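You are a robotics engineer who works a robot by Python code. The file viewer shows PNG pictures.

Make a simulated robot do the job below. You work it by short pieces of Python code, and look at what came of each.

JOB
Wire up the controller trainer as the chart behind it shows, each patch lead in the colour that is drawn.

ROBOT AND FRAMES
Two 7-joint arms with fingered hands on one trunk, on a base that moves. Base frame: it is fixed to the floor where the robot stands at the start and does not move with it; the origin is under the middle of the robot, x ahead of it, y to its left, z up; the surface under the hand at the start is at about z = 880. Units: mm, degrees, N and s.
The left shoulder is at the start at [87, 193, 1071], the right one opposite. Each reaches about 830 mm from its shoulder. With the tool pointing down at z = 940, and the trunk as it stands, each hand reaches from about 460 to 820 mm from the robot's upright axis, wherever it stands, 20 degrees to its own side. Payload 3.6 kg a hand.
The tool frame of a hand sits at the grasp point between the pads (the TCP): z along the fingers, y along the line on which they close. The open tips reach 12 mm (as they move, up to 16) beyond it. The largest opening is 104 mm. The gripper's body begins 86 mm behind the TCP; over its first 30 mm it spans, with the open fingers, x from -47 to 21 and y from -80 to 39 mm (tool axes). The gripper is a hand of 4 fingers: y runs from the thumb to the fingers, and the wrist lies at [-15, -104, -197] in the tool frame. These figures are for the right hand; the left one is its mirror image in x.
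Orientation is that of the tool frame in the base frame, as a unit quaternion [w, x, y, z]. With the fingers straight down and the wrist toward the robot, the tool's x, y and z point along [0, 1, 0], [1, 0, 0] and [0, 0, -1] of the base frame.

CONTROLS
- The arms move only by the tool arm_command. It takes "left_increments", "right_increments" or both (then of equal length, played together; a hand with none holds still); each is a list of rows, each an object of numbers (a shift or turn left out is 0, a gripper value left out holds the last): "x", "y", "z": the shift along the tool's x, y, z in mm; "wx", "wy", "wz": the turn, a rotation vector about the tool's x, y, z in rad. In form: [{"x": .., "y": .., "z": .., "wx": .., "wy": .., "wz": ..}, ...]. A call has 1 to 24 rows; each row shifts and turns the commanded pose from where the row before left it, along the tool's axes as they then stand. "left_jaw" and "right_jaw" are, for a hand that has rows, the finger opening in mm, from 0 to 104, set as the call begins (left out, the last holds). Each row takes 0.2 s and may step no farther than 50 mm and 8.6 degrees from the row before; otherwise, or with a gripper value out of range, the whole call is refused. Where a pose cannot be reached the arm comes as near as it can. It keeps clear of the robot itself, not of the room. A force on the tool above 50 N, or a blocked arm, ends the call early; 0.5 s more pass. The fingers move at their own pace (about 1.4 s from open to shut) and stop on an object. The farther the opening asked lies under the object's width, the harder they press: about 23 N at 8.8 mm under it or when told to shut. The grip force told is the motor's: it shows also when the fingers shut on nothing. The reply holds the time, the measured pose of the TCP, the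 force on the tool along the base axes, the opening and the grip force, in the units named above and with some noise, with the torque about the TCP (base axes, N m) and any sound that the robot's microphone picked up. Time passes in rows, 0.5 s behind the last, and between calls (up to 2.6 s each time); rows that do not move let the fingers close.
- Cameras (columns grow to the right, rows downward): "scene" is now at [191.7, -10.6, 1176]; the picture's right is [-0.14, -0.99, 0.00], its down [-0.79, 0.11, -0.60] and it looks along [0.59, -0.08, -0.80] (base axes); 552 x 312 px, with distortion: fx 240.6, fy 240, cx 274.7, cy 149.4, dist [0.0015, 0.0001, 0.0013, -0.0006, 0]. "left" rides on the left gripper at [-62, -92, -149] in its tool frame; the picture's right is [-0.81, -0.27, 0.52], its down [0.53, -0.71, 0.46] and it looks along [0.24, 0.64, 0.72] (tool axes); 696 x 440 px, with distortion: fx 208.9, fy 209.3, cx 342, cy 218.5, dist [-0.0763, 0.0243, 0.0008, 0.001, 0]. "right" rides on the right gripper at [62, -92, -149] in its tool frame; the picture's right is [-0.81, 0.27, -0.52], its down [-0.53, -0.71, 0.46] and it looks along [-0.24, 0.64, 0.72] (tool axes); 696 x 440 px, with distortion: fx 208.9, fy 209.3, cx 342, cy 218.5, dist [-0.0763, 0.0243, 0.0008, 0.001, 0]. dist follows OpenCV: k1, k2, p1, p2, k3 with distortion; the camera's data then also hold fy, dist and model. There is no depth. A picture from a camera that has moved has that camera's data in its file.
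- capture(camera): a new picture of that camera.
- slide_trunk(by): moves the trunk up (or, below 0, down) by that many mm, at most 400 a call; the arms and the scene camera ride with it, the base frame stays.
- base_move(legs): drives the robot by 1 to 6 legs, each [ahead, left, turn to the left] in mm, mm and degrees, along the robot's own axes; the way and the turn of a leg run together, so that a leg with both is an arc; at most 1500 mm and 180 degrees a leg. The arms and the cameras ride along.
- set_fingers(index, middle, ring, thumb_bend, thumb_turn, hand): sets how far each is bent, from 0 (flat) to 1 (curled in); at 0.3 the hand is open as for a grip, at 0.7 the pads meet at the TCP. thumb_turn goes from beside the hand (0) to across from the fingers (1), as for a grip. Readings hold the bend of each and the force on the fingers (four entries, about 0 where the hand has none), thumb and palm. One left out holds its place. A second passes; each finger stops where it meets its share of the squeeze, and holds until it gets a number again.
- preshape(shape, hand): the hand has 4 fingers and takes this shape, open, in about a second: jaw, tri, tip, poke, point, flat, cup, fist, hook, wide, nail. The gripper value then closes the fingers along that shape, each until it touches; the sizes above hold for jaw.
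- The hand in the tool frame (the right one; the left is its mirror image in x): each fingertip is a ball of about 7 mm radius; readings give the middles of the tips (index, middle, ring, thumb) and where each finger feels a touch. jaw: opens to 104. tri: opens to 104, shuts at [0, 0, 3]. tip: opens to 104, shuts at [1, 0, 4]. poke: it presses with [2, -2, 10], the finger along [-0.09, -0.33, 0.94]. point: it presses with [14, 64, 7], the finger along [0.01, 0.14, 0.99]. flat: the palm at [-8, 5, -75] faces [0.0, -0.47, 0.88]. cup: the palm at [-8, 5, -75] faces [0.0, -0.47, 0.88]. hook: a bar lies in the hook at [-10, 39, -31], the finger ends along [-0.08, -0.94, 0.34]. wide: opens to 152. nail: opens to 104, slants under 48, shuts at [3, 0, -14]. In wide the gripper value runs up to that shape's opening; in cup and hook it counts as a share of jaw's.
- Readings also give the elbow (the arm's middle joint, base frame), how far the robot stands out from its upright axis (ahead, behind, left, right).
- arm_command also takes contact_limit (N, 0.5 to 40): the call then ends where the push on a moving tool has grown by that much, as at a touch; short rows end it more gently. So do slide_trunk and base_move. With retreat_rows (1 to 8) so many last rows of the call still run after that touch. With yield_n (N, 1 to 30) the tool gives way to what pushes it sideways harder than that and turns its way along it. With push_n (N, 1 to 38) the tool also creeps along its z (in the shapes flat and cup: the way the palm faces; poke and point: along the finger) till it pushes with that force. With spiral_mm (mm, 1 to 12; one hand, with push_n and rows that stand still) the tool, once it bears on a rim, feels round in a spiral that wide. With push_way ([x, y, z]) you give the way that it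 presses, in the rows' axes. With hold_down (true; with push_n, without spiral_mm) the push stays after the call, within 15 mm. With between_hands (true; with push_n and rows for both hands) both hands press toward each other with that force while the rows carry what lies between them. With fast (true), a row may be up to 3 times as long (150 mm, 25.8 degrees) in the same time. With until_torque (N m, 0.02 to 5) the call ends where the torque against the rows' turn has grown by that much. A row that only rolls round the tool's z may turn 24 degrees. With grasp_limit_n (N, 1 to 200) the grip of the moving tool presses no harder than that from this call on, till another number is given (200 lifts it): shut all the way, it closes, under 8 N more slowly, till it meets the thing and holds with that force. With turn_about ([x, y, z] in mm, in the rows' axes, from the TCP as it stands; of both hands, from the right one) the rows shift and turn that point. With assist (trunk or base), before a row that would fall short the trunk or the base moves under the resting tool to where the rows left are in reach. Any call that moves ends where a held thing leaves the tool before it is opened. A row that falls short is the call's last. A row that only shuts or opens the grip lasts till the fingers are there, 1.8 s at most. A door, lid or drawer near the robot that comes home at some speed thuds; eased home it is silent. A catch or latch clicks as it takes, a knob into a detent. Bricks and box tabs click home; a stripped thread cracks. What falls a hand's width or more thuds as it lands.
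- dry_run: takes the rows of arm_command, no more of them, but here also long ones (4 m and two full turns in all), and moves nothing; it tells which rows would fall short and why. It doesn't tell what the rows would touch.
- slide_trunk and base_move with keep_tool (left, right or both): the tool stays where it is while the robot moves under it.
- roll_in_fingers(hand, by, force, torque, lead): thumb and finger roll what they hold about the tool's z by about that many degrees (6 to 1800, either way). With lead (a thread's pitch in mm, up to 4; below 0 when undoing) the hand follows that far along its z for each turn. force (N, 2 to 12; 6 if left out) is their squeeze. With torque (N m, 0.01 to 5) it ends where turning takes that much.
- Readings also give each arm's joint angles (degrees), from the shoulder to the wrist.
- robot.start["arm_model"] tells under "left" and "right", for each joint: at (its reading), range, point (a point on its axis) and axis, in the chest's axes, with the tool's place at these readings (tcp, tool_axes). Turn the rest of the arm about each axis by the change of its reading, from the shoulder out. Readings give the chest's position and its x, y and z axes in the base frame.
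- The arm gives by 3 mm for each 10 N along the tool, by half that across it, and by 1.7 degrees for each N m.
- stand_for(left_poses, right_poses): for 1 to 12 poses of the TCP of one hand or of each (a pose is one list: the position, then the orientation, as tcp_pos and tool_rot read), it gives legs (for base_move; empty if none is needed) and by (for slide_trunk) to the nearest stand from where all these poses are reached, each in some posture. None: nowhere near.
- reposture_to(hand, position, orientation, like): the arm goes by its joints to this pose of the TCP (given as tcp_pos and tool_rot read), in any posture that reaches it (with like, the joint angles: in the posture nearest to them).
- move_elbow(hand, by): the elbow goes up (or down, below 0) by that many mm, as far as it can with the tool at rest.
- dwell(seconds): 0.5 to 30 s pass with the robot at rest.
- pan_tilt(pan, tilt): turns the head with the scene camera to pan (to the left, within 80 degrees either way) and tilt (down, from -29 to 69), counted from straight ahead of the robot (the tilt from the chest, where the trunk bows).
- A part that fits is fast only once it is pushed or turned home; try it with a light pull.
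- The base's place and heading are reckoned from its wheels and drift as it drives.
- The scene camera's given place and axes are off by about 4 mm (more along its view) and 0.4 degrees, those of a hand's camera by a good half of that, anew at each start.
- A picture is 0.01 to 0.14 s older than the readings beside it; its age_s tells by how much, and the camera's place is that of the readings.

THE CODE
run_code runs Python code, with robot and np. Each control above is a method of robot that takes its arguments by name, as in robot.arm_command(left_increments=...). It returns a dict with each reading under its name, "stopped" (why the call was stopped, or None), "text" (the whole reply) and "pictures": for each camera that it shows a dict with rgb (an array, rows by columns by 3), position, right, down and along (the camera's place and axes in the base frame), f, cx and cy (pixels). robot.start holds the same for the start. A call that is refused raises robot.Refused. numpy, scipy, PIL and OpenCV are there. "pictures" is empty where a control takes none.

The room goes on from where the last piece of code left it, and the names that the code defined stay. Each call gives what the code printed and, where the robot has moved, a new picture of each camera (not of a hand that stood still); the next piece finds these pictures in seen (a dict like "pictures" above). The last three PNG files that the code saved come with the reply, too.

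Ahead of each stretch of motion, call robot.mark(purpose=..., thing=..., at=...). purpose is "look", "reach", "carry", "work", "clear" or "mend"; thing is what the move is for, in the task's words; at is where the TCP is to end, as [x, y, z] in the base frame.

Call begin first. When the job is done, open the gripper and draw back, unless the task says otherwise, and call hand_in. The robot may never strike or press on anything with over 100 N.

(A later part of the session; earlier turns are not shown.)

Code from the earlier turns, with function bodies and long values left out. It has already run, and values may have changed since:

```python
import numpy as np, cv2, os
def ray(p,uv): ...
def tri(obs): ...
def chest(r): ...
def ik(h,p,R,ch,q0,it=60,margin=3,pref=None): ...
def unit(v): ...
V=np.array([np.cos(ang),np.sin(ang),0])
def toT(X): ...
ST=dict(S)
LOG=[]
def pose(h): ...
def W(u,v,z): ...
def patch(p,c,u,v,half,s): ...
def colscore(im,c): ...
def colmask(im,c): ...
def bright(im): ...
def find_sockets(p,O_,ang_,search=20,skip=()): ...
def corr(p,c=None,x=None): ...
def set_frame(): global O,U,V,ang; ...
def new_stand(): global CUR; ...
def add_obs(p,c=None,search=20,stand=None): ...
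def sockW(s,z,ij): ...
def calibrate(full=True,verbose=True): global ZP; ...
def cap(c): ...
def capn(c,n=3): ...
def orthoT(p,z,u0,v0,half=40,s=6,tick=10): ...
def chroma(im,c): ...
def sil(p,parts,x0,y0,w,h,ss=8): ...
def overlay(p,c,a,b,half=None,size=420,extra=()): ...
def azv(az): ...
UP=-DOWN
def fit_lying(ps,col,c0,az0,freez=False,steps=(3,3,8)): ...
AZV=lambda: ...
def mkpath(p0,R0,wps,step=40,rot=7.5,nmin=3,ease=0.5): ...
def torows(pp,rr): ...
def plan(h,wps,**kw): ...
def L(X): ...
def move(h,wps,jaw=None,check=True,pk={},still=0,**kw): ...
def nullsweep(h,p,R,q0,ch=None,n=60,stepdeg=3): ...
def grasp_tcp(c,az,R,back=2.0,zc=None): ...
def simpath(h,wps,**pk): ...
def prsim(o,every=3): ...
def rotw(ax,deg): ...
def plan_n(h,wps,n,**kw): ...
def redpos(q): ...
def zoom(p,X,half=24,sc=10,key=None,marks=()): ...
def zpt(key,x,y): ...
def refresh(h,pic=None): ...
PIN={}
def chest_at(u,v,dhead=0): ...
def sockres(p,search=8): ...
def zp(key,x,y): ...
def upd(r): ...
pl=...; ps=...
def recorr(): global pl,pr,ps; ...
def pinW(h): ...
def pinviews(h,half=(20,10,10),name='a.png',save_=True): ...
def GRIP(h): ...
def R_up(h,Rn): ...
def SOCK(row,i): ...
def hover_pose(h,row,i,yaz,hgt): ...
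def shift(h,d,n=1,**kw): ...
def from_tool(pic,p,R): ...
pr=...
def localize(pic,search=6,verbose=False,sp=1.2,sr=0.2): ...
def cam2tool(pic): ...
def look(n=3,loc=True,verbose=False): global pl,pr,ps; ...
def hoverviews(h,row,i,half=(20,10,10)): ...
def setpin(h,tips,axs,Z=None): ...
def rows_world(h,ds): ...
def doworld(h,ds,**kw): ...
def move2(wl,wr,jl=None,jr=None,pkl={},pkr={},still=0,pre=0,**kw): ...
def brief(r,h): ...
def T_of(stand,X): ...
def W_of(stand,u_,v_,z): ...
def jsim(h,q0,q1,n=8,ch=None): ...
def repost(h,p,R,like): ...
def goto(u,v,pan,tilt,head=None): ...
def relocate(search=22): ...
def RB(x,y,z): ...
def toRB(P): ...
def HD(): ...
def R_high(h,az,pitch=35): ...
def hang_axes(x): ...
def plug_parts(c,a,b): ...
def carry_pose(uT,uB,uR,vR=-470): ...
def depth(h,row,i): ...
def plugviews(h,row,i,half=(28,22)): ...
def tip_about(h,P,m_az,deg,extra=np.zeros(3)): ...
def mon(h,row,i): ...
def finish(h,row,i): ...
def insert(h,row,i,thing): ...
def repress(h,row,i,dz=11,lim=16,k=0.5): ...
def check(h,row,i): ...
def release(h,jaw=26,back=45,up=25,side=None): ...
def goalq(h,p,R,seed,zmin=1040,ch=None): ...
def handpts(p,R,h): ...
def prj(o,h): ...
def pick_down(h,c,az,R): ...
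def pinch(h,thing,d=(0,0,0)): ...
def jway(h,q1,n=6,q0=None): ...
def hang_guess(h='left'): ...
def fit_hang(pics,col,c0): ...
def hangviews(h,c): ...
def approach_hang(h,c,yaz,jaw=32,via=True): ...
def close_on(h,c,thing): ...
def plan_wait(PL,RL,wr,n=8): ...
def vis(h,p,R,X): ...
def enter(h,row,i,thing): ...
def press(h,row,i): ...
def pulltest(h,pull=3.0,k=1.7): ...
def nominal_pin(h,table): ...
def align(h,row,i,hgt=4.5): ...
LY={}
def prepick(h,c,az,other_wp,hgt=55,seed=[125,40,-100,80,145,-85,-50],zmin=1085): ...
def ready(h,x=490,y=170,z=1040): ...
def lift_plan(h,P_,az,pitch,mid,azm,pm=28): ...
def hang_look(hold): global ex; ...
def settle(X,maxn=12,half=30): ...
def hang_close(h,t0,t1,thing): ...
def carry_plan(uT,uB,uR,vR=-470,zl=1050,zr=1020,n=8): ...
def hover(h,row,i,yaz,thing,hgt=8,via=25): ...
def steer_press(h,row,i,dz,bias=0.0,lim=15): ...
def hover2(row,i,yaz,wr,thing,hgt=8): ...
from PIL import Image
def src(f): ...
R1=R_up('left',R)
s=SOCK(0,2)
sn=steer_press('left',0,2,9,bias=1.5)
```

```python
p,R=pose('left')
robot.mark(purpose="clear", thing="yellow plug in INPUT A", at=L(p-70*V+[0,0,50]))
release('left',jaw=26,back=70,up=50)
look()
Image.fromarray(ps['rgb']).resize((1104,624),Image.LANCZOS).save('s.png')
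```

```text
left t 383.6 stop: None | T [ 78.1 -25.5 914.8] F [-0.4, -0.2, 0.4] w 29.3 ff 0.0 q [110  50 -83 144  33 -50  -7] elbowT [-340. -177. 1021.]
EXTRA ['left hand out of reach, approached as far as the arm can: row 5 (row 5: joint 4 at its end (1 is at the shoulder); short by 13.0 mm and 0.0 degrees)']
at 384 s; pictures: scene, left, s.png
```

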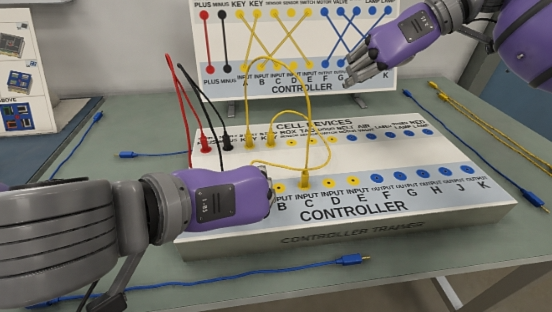

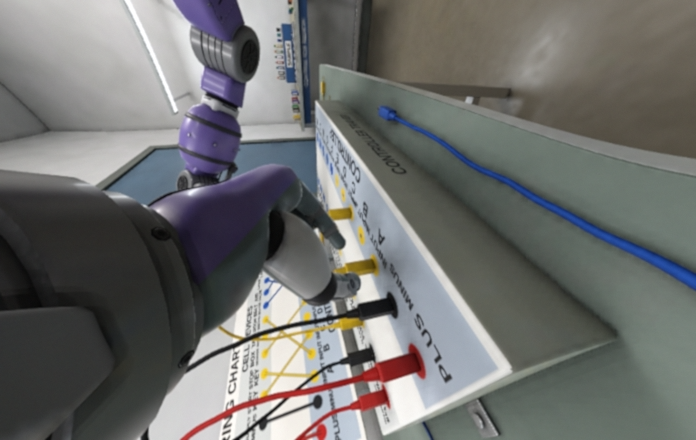

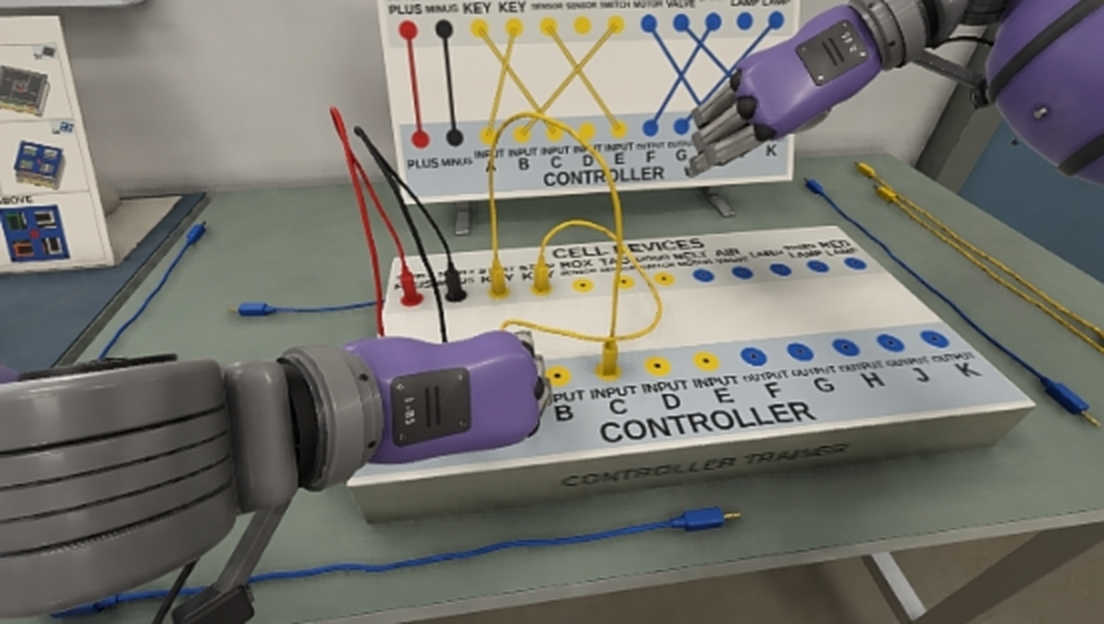

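```python
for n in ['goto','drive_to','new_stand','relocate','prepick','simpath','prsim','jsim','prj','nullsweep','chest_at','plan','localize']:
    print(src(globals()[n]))
print(LY)
Image.fromarray(pl['rgb']).resize((1392,880),Image.LANCZOS).save('l.png')
```

```text
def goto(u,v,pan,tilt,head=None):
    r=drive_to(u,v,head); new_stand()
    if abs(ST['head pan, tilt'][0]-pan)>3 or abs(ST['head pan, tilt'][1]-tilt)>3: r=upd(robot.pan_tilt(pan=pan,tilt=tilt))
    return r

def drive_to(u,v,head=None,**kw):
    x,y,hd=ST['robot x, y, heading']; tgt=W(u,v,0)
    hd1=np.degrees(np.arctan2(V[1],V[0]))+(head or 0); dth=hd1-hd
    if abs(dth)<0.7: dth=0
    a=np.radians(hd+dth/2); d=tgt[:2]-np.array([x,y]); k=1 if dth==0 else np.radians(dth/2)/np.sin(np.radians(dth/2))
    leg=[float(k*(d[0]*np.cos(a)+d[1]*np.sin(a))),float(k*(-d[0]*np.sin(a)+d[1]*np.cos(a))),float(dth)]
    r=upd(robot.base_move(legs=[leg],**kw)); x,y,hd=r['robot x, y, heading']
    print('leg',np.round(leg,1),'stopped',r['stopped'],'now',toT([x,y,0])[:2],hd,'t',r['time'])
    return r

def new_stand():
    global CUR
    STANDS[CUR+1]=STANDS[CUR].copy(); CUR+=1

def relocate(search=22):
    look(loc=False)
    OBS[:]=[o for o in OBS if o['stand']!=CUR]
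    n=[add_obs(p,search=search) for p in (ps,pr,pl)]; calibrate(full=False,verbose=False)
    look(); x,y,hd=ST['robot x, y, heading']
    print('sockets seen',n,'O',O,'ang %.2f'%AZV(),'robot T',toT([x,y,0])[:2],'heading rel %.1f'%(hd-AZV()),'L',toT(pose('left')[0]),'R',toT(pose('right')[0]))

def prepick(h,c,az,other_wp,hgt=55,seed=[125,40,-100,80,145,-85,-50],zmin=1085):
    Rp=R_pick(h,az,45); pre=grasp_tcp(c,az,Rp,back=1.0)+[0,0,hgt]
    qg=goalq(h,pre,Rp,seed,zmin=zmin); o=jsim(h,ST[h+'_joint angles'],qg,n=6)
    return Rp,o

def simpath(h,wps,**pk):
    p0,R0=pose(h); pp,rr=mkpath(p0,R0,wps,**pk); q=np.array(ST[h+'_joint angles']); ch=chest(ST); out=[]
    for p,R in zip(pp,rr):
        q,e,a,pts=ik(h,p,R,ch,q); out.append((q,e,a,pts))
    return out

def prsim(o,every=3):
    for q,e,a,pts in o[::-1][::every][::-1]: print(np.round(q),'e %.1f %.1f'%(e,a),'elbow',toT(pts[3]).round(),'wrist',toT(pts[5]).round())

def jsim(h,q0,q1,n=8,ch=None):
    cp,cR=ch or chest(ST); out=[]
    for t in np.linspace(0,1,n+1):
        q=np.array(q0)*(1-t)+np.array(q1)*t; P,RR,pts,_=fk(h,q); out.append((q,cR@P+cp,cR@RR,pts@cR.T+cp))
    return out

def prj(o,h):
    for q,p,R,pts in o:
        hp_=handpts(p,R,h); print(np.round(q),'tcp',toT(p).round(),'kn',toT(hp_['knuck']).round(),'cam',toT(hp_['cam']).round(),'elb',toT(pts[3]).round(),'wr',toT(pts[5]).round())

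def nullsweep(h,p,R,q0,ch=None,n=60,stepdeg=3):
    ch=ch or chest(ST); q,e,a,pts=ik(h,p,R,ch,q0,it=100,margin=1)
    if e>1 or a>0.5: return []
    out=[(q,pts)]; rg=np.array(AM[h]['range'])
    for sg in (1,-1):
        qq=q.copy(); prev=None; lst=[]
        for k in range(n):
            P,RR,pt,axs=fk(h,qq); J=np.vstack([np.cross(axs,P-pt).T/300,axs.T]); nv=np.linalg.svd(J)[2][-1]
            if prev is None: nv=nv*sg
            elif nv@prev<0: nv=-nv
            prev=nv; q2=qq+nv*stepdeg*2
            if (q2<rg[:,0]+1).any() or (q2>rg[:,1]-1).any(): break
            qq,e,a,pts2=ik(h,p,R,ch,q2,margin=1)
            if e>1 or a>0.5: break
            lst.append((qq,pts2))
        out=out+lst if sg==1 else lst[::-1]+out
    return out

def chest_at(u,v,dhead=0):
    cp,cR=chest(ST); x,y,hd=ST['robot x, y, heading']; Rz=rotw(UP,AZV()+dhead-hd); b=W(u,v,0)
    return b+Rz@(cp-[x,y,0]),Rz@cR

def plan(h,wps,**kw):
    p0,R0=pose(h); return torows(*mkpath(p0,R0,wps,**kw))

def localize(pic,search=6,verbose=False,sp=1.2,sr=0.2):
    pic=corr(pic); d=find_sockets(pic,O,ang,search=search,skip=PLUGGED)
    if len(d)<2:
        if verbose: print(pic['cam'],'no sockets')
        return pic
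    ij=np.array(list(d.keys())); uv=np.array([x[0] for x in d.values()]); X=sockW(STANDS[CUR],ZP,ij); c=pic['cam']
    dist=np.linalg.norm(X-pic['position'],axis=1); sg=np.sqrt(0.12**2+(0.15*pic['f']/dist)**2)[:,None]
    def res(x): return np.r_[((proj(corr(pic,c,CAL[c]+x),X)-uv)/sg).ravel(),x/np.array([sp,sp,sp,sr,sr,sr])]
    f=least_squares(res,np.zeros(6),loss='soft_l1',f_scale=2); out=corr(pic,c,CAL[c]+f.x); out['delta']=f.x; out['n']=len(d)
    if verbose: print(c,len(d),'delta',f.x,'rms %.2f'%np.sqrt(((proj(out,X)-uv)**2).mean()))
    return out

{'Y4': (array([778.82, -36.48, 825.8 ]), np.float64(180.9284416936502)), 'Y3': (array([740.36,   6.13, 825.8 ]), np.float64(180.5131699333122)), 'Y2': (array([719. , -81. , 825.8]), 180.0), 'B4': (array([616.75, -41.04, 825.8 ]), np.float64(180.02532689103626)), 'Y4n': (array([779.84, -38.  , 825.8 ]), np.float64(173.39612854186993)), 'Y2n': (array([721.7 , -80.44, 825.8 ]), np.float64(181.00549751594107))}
at 384 s; pictures: l.png
```

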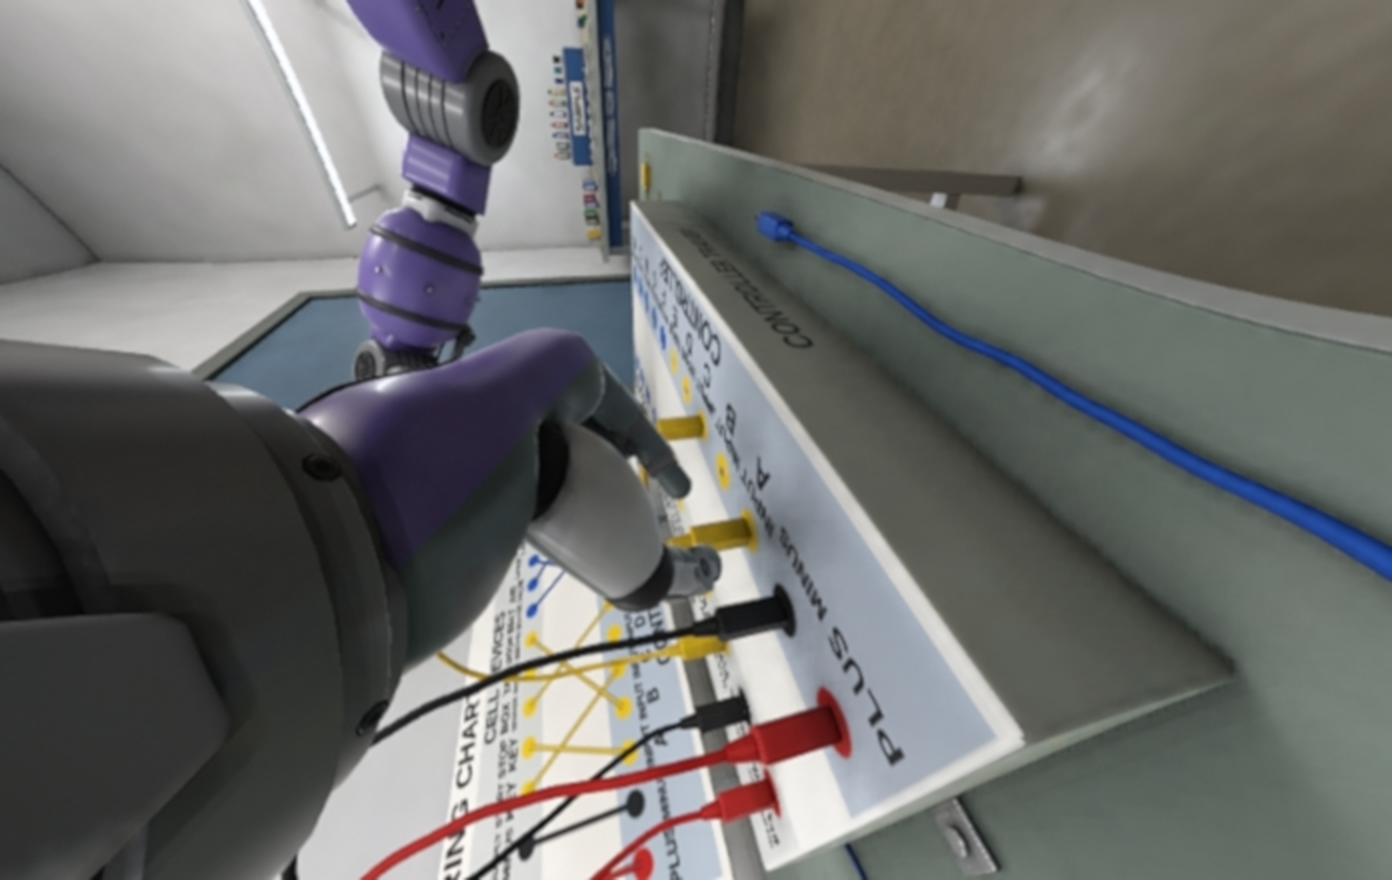

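```python
look(5)
c=W(170,60,920)
Image.fromarray(np.hstack([zoom(ps,c,half=50,sc=8,key=0),zoom(pr,c,half=80,sc=5,key=1)])).save('a.png')
print(toT(pr['position']))
```

```text
[ 442.98   54.17 1080.55]
at 384 s; pictures: a.png
```

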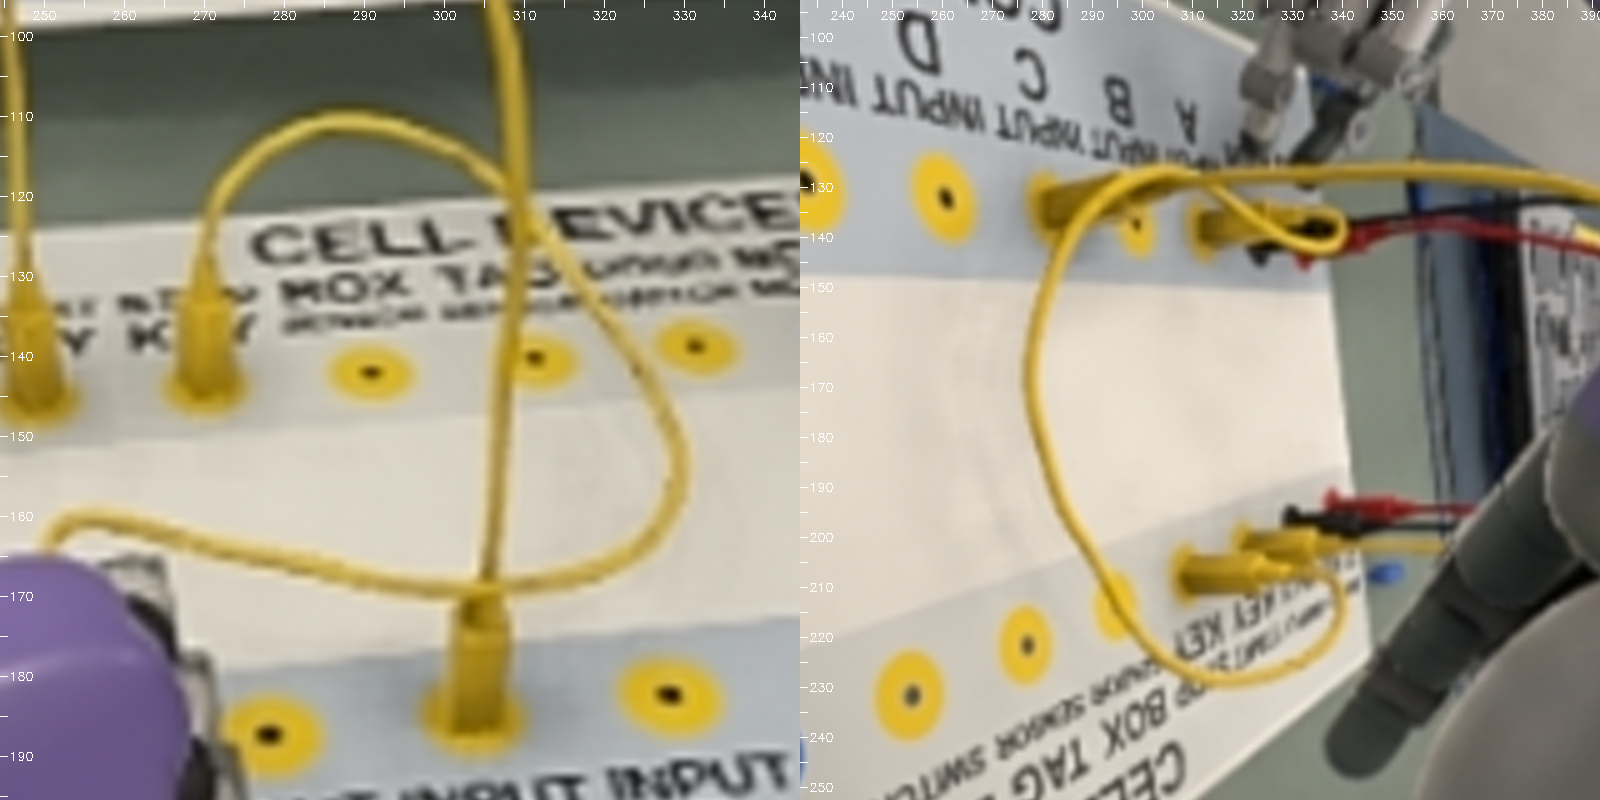

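```python
from scipy.interpolate import splprep, splev
def curve3(k0,pts0,k1,pts1,n=25):
    def dense(pts,m): 
        tck,u=splprep(np.array(pts,float).T,s=0,k=2); return np.array(splev(np.linspace(0,1,m),tck)).T
    A=dense(pts0,n); B=dense(pts1,200)
    za=[zpt(k0,*a) for a in A]; zb=[zpt(k1,*b) for b in B]
    pa,pb=za[0][0],zb[0][0]; da=ray(pa,[z[1] for z in za]); db=ray(pb,[z[1] for z in zb]); da/=np.linalg.norm(da,axis=1)[:,None]; db/=np.linalg.norm(db,axis=1)[:,None]
    bl=pb['position']-pa['position']; C=np.zeros((n,200))
    for i in range(n):
        nn=np.cross(da[i],db); C[i]=np.abs(nn@bl)/np.linalg.norm(nn,axis=1)
    D=C.copy(); D[0]+=np.arange(200)*0.3; bk=np.zeros((n,200),int)
    for i in range(1,n):
        for j in range(200):
            c=D[i-1,:j+1]+0.01*(j-np.arange(j+1)-200/n)**2; bk[i,j]=c.argmin(); D[i,j]=C[i,j]+c.min()
    j=(D[-1]+0.3*(199-np.arange(200))).argmin(); out=[]
    for i in range(n-1,-1,-1):
        out.append(np.r_[toT(tri([za[i],zb[j]])[0]),C[i,j]]); j=bk[i,j]
    return np.array(out[::-1])
LOOP=curve3(0,[(207,260),(215,205),(260,150),(350,120),(450,152),(530,220),(600,320),(660,410),(682,470),(640,545),(560,582),(480,588),(350,572),(200,545),(100,516),(55,535)],
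 1,[(1285,570),(1320,575),(1342,610),(1315,658),(1240,683),(1180,668),(1120,610),(1060,510),(1030,380),(1050,260),(1100,195),(1160,172),(1210,185),(1270,225),(1320,247),(1342,230),(1320,214)])
print(LOOP.round())
```

```text
[[133. 119. 921.   1.]
 [136. 122. 937.   1.]
 [145. 128. 945.   1.]
 [159. 135. 948.   0.]
 [175. 139. 946.   0.]
 [190. 139. 940.   0.]
 [203. 136. 933.   0.]
 [213. 128. 925.   0.]
 [220. 115. 919.   0.]
 [225. 100. 914.   1.]
 [230.  85. 910.   0.]
 [233.  68. 908.   0.]
 [233.  47. 909.   0.]
 [225.  30. 908.   0.]
 [213.  20. 905.   0.]
 [194.  -0. 920.   0.]
 [181.  -3. 922.   0.]
 [169.  -3. 924.   0.]
 [157.  -1. 925.   0.]
 [146.   2. 926.   0.]
 [135.   5. 927.   0.]
 [124.   9. 927.   1.]
 [112.  14. 930.   0.]
 [101.  13. 937.   0.]
 [ 90.   7. 937.   1.]]
at 384 s; pictures: none, as the robot has not moved
```

```python
x,y,hd=ST['robot x, y, heading']; print(toT([x,y,0]),hd-AZV())
robot.mark(purpose="reach", thing="third yellow lead", at=L(W(721,-80,880)))
tgt=W(805,-510,0); d=rotw(UP,-hd)@(tgt-[x,y,0]); print(d)
r=upd(robot.base_move(legs=[[-42.,-12.,0.],[float(d[0]+42),float(d[1]+12),0.]])); new_stand()
print(r['stopped'],r['robot x, y, heading'],r['time'])
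r=upd(robot.pan_tilt(pan=22,tilt=42))
```

```text
[  74.77 -472.11    0.  ] 0.6997845509516694
[ -46.8  -729.72    0.  ]
None [134.4, -928.5, 13.9] 390.6
at 392 s; pictures: scene, right, left
```

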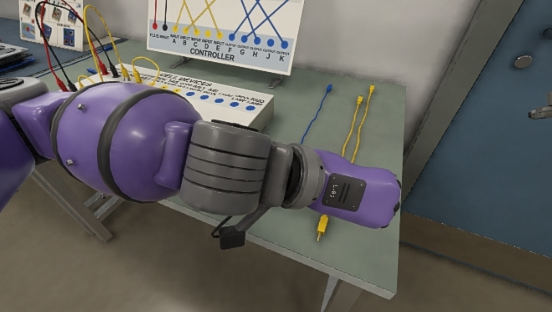

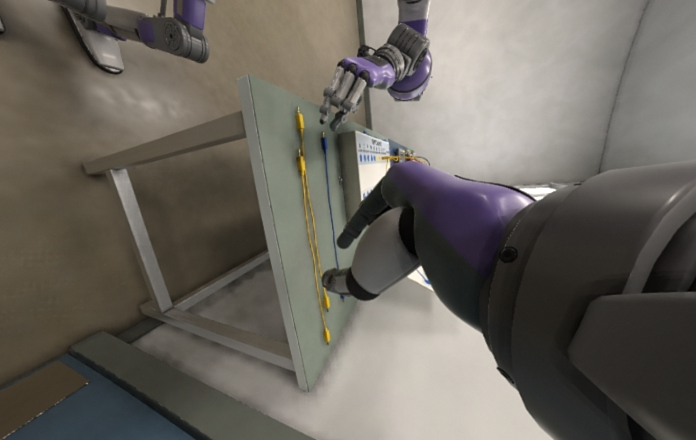

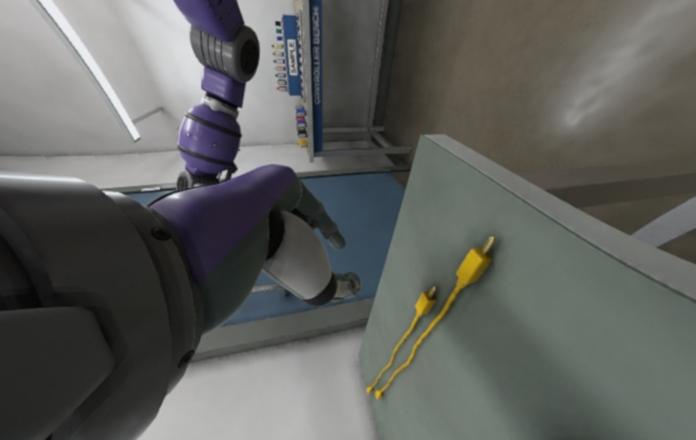

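```python
relocate()
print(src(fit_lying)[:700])
c,az=fit_lying([ps,pl],'yellow' if False else 'y',W(721.7,-80.4,825.8),AZV()+181) if False else (None,None)
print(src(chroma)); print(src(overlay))
```

```text
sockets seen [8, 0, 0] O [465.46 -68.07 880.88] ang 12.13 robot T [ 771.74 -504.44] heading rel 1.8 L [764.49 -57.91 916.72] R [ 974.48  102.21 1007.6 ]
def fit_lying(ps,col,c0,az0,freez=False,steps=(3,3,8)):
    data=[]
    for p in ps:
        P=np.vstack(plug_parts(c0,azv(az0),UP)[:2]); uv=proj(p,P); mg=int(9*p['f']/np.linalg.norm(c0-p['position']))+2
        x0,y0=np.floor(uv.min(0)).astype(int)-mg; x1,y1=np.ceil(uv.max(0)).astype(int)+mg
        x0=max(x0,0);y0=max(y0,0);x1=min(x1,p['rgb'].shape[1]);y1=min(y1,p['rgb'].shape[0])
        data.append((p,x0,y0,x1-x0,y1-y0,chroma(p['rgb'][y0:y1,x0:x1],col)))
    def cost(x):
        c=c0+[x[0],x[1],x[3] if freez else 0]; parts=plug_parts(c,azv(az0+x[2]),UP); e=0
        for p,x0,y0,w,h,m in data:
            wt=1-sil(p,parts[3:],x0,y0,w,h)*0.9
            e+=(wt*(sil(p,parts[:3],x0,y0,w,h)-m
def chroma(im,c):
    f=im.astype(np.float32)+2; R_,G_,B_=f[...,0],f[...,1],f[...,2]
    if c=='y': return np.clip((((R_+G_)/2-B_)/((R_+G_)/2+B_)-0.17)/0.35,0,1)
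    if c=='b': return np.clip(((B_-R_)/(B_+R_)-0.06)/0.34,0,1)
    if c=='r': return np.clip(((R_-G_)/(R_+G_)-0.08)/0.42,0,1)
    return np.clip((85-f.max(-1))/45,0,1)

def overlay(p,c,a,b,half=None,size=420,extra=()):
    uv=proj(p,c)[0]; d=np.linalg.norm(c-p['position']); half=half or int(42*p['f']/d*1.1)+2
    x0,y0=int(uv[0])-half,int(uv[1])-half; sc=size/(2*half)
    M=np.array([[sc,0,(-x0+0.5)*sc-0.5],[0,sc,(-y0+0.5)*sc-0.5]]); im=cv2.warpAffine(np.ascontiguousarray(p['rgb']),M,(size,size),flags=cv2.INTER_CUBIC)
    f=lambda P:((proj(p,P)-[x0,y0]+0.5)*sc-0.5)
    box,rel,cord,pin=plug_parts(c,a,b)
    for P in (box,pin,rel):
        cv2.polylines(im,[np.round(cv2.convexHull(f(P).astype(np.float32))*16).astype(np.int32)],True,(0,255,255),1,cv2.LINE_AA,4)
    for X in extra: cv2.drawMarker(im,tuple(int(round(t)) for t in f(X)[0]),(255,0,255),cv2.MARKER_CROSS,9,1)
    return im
at 392 s; pictures: none, as the robot has not moved
```

```python
c0=W(721.7,-80.4,825.8)
im0=np.hstack([overlay(q,c0,azv(AZV()+181),UP,size=400) for q in (ps,pl,pr)])
c,az=fit_lying([ps,pl],'y',c0,AZV()+181); c,az=fit_lying([ps,pl],'y',c,az)
print(toT(c),az-AZV(),toRB(c))
Image.fromarray(np.vstack([im0,np.hstack([overlay(q,c,azv(az),UP,size=400) for q in (ps,pl,pr)])])).save('a.png')
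```

```text
[721.92 -80.27 825.8 ] 181.1215669984879 [425.51  36.72 825.8 ]
at 392 s; pictures: a.png
```

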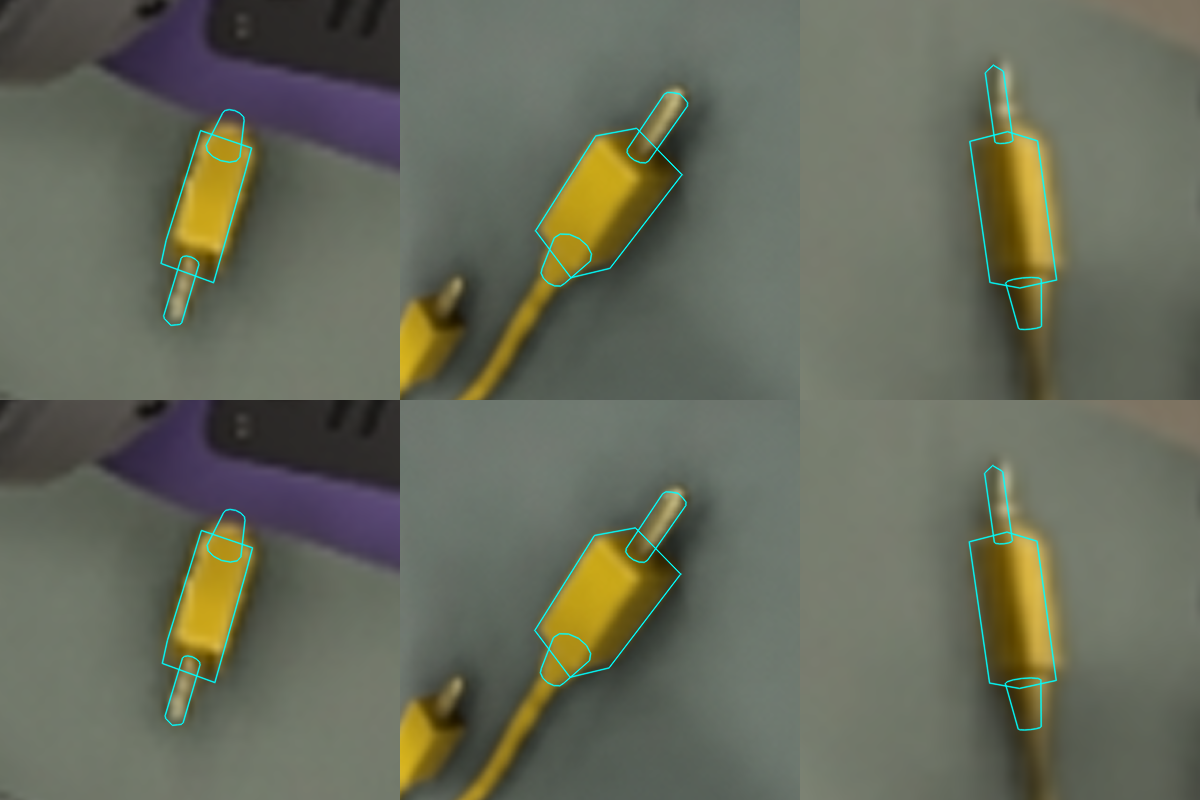

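```python
Rp,o=prepick('left',c,az,None); prj(o,'left')
print(ST['right_joint angles'],toRB(pose('right')[0]))
tg=grasp_tcp(c,az,Rp,back=1.0)
q,e,a,pts=ik('left',tg,Rp,chest(ST),o[-1][0]); print(np.round(q),e,a,toT(pts[3]),toT(pts[5]))
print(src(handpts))
try: print(mid)
except Exception as e: print(e)
```

```text
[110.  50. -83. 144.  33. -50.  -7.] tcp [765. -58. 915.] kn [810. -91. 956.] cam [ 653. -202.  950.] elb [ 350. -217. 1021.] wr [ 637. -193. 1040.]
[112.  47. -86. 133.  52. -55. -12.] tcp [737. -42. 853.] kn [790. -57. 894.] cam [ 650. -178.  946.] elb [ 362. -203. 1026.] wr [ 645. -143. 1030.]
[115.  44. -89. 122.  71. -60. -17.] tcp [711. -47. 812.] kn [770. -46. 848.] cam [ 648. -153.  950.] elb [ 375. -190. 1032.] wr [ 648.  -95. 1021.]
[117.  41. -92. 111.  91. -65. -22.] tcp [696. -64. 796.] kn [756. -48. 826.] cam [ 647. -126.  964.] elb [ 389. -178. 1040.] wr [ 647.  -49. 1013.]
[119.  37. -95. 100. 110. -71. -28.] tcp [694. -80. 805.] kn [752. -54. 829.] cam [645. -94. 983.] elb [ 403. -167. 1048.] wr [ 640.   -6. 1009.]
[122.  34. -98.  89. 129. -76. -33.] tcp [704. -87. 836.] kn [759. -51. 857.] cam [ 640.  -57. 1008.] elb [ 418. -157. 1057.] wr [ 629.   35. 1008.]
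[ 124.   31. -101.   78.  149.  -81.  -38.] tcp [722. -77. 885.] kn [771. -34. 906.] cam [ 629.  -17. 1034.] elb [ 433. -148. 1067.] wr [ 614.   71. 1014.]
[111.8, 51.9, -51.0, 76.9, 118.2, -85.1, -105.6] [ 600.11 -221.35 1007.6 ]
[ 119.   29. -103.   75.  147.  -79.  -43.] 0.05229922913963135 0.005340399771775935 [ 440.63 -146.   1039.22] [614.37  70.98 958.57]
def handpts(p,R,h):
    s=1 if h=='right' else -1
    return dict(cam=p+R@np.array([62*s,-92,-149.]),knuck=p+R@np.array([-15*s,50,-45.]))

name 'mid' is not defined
at 392 s; pictures: none, as the robot has not moved
```

```python
pre=grasp_tcp(c,az,Rp,back=1.0)+[0,0,45]
wl=[(pre,Rp)]
def prpath(h,wl,every=2,**pk):
    p0,R0=pose(h); pp,rr=mkpath(p0,R0,wl,**pk); o=simpath(h,wl,**pk)
    for (q,e,a,pts),p,R in list(zip(o,pp,rr))[::-1][::every][::-1]:
        hp_=handpts(p,R,h); print(np.round(q).astype(int),'e %.0f'%e,'tcp',toT(p).round(),'kn',toT(hp_['knuck']).round(),'cam',toT(hp_['cam']).round(),'elb',toT(pts[3]).round(),'wr',toT(pts[5]).round())
prpath('left',wl)
print(robot.dry_run(left_increments=plan('left',wl))['text'])
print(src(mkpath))
```

```text
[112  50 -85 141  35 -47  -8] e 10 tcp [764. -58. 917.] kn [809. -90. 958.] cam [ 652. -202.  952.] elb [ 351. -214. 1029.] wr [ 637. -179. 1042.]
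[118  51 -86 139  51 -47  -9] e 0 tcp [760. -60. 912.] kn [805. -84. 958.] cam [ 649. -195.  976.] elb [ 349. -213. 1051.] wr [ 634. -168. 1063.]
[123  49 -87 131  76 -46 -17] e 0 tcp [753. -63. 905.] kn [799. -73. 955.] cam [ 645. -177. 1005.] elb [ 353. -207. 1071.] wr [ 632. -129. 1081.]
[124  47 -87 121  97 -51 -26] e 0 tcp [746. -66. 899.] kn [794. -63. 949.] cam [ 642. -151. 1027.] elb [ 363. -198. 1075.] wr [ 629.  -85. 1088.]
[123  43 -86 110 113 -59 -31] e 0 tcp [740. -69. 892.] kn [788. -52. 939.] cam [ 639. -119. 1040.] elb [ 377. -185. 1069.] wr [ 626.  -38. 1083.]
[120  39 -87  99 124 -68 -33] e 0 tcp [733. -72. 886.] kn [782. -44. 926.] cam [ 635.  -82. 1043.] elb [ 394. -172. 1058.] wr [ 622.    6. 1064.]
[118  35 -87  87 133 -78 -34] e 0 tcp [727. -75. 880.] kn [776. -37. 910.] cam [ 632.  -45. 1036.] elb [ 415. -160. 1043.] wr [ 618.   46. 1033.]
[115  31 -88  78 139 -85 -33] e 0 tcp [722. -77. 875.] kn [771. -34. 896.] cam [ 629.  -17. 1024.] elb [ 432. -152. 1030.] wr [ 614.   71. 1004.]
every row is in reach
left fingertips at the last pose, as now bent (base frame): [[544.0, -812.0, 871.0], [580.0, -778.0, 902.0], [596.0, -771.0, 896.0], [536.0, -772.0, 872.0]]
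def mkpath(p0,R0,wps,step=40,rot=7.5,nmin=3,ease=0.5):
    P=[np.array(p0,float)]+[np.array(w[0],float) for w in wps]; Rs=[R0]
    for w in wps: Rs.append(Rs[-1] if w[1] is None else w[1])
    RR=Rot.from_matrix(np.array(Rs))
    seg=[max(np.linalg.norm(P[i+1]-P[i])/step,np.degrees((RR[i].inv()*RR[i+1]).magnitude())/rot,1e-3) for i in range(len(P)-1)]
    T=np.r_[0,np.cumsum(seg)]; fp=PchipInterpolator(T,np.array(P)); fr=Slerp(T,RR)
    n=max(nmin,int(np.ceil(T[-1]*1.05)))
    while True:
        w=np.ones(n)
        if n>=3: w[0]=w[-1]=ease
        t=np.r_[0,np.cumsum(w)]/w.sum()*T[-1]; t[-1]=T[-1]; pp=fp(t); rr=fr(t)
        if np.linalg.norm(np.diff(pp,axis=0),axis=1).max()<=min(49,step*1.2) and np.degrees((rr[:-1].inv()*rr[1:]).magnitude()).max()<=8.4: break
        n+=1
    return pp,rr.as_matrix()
at 392 s; pictures: scene
```

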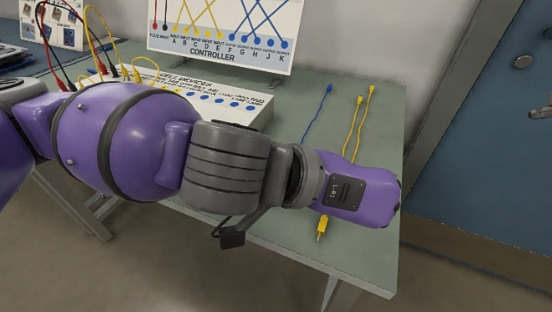

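```python
robot.mark(purpose="reach", thing="third yellow lead: near plug", at=L(tg))
r=move('left',wl,jaw=32,pk=dict(rot=8))
look(); c1,az1=fit_lying([ps,pl],'y',c,az) if False else fit_lying([pl],'y',c,az); print(toT(c1),az1-AZV())
Image.fromarray(np.hstack([overlay(q,c1,azv(az1),UP,size=400) for q in (ps,pl,pr)])).save('b.png')
print(toT(pose('left')[0]))
```

```text
left t 394.9 stop: None | T [722.5 -77.3 874.6] F [0.0, 0.2, 0.6] w 34.6 ff 0.1 q [112  31 -84  78 136 -87 -31] elbowT [ 433. -152. 1021.]
   err [-0.1  -0.71 -0.09] deg 0.16
[787.56 -98.47 825.8 ] 298.4549003318212
[721.18 -76.19 872.99]
at 395 s; pictures: scene, left, b.png
```

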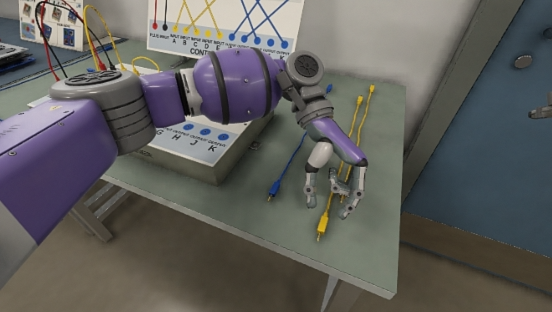

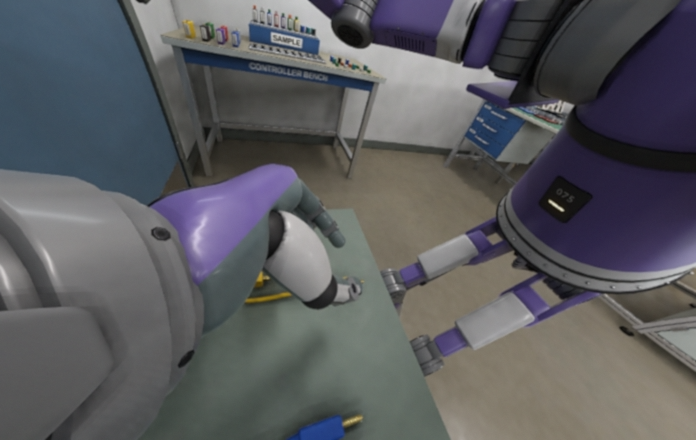

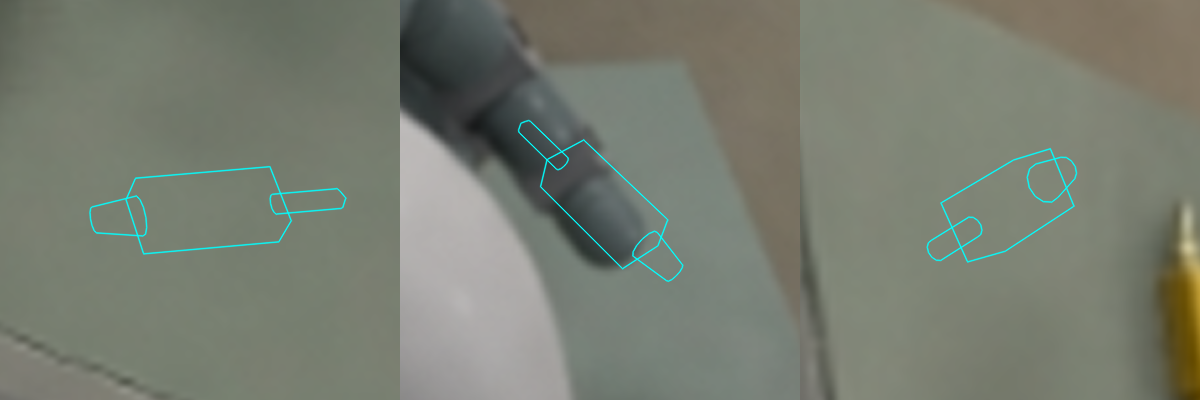

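```python
dd=pick_down('left',c,az,Rp)
```

```text
left t 395.8 stop: None | T [722.9 -75.  842.1] F [0.2, 0.4, 0.4] w 34.6 ff 0.0 q [110  30 -86  76 134 -85 -35] elbowT [ 439. -153. 1009.]
   err [ 2.2  -0.61  0.31] deg 0.31
left t 397.2 stop: stopped in row 4 (left hand): the force on the tool changed by as much as was asked; the commanded pose now lies on the row's line, as far along as the tool got | T [722.7 -80.3 831.3] F [-0.2, 0.7, -0.3] w 28.2 ff 0.0 q [109  30 -86  76 134 -84 -35] elbowT [ 437. -155. 1000.]
   err [-3.   -1.51  3.01] deg 0.55
finger forces [0.0, 0.0, 0.0, 0.0, 0.0, 0.0]
grip - plug (along, across, z) [ 0.38 -3.04  5.06]
at 397 s; pictures: scene, left, a.png
```

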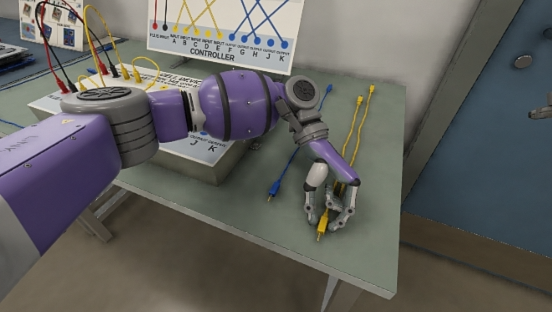

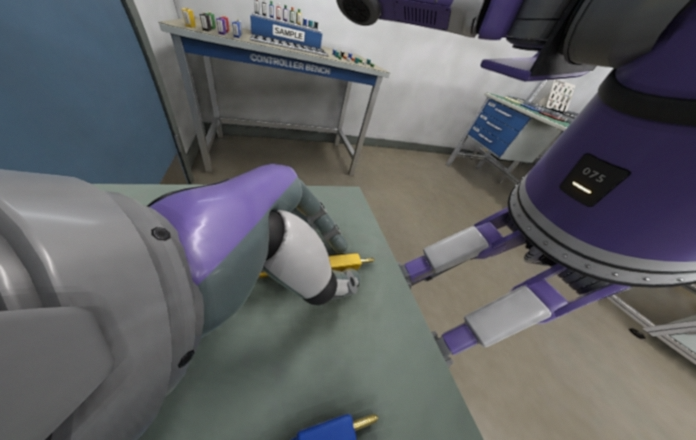

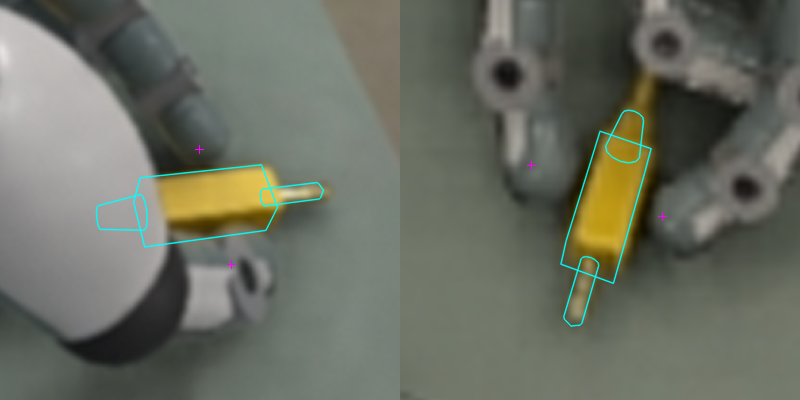

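```python
for l in LOG[-6:]:
    print(l['time'],l['left_gripper_width'],l['left_fingertips'][0],l['left_fingertips'][3],l['left_ft_force'],l['left_tcp_pos'])
print(LOG[-1]['text'] if 'text' in LOG[-1] else LOG[-1].keys())
c2,az2=fit_lying([ps,pl],'y',c,az,freez=True); print(toT(c2),az2-AZV())
p,R=pose('left'); print([toT(p+R@np.array(t)).round(1) for t in ST['left_fingertips']])
```

```text
383.6 29.3 [0.2, 21.0, 4.1] [-1.1, -19.6, 2.5] [-0.4, -0.2, 0.4] [458.9, -164.3, 914.8]
390.6 29.2 [0.2, 21.0, 4.1] [-1.1, -19.6, 2.5] [0.4, -0.7, -0.6] [570.5, -827.4, 915.3]
392.0 29.2 [0.2, 21.0, 4.1] [-1.1, -19.6, 2.5] [0.1, 0.6, -0.7] [570.8, -827.7, 915.2]
394.9 34.6 [-0.5, 22.5, 3.7] [0.1, -23.9, 1.6] [0.0, 0.2, 0.6] [541.8, -790.7, 874.6]
395.8 34.6 [-0.5, 22.5, 3.7] [0.1, -23.9, 1.6] [0.2, 0.4, 0.4] [544.1, -790.6, 842.1]
397.2 28.2 [-0.8, 13.8, 2.0] [0.0, -16.7, 1.0] [-0.2, 0.7, -0.3] [538.9, -791.5, 831.3]
time: 397.2
left_tcp_pos: [538.9, -791.5, 831.3]
left_tool_rot: [0.045, 0.916, 0.11, -0.383]
left_ft_force: [-0.2, 0.7, -0.3]
left_wrist_torque: [-0.02, 0.06, 0.0]
left_gripper_width: 28.2
left_grasp_force: 6.9
left_shape: tip
left_bend: [0.66, 0.95, 0.97, 0.6, 1.0]
left_finger forces: [0.0, 0.0, 0.0, 0.0, 0.0, 0.0]
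left_fingertips: [[-0.8, 13.8, 2.0], [7.0, -4.4, -49.8], [25.5, -6.5, -57.5], [0.0, -16.7, 1.0]]
left_joint angles: [108.7, 30.5, -85.7, 76.0, 134.0, -84.5, -35.1]
left_elbow: [406.2, -527.7, 999.5]
right_tcp_pos: [769.2, -999.3, 1006.4]
right_tool_rot: [0.319, -0.344, 0.874, 0.126]
right_ft_force: [0.1, 0.3, 1.2]
right_wrist_torque: [0.04, 0.02, 0.01]
right_gripper_width: 22.5
right_grasp_force: 0.1
right_shape: tip
right_bend: [0.6, 0.93, 0.95, 0.62, 1.0]
right_finger forces: [0.0, 0.0, 0.0, 0.0, 0.0, 0.0]
right_fingertips: [[-0.9, 18.3, 3.5], [-8.9, -3.7, -47.4], [-25.8, -7.7, -54.9], [0.4, -20.4, 3.0]]
right_joint angles: [111.8, 51.9, -51.0, 76.9, 118.2, -85.1, -105.6]
right_elbow: [521.0, -1274.4, 1046.9]
left joints allow a turn about the tool's z of: [50.0, -180.0]
trunk travel left (down, up): [-303.0, 234.0]
robot x, y, heading: [134.5, -928.6, 13.9]
stands out: [639.0, 284.0, 395.0, 499.0]
chest position: [199.9, -913.0, 1083.8]
chest axes: [[0.8041, 0.1968, -0.561], [-0.2377, 0.9713, 0.0], [0.5449, 0.1334, 0.8278]]
head pan, tilt: [22.0, 42.0]
stops so far: 2
stopped in row 4 (left hand): the force on the tool changed by as much as was asked; the commanded pose now lies on the row's line, as far along as the tool got
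[722.77 -84.12 826.5 ] 178.3563824602645
[array([734.1, -80.9, 830.8]), array([714.8, -39.2, 861.7]), array([712.2, -20.7, 854. ]), array([703.6, -80.5, 830.9])]
at 397 s; pictures: none, as the robot has not moved
```

```python
r=robot.capture(camera='left'); print(r['text'][:1500])
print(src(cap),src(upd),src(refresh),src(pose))
look(5); p,R=pose('left'); tips=[p+R@np.array(t) for t in ST['left_fingertips']]
Image.fromarray(np.hstack([overlay(q,c,azv(az),UP,size=500,extra=tips[::3]) for q in (ps,pl,pr)])).save('a.png')
```

```text
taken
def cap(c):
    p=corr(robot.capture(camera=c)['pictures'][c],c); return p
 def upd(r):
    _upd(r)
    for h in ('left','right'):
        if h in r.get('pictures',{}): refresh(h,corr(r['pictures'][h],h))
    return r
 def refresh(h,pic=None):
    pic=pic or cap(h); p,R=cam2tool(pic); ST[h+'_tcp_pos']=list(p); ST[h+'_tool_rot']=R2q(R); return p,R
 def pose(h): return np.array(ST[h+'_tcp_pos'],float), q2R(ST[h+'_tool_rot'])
at 397 s; pictures: a.png
```

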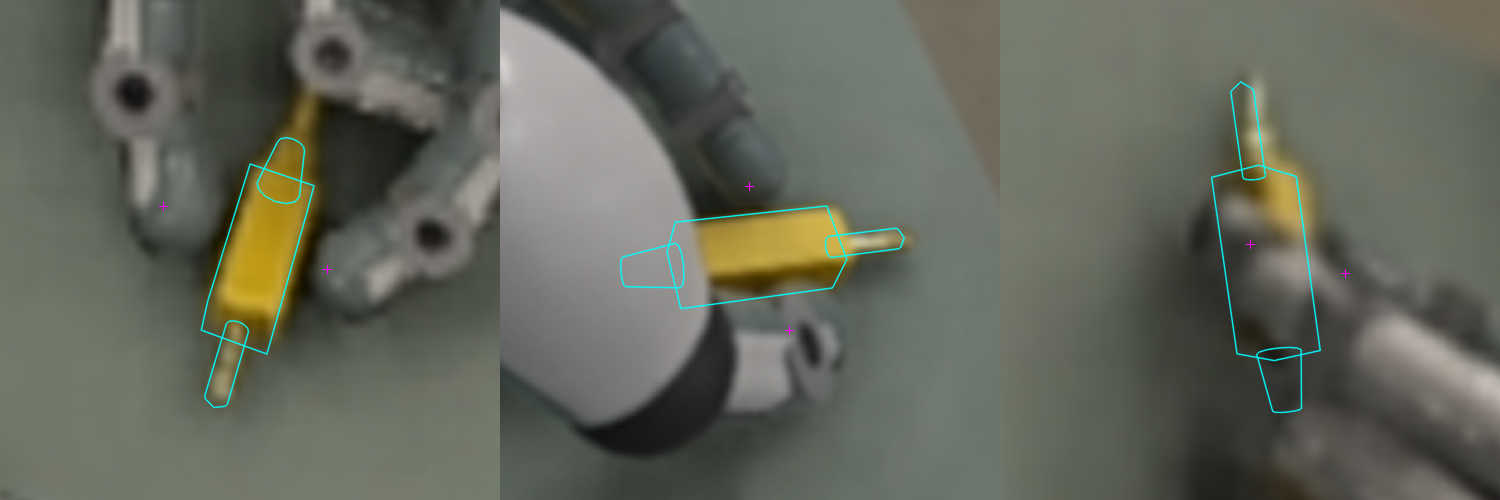

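```python
r=doworld('left',[[0,0,-1.6]]*3+[[0,0,0]],contact_limit=2.0)
look(); p,R=pose('left'); tips=[p+R@np.array(t) for t in ST['left_fingertips']]; g=(tips[0]+tips[3])/2; a=azv(az); d=g-c
print('grip - plug',np.array([d@a,d@np.cross(UP,a),d[2]]),ST['left_fingertips'],ST['left_finger forces'])
Image.fromarray(np.hstack([overlay(q,c,azv(az),UP,size=500,extra=tips[::3]) for q in (ps,pl,pr)])).save('a.png')
```

```text
t 398.2 stop stopped in row 3 (left hand): the force on the tool changed by as much | moved uvz [1.54 1.92 0.6 ] F uvz [ 1.24 -0.88  0.1 ] Tq [0.02, 0.03, 0.0] w 32.7 ff 0.0 0.6
grip - plug [0.82 0.21 3.7 ] [[-0.5, 22.9, 4.4], [8.9, -3.8, -47.5], [25.0, -7.4, -55.5], [0.6, -23.5, 3.3]] [0.0, 0.0, 0.0, 0.0, 0.6, 0.1]
at 398 s; pictures: scene, left, a.png
```

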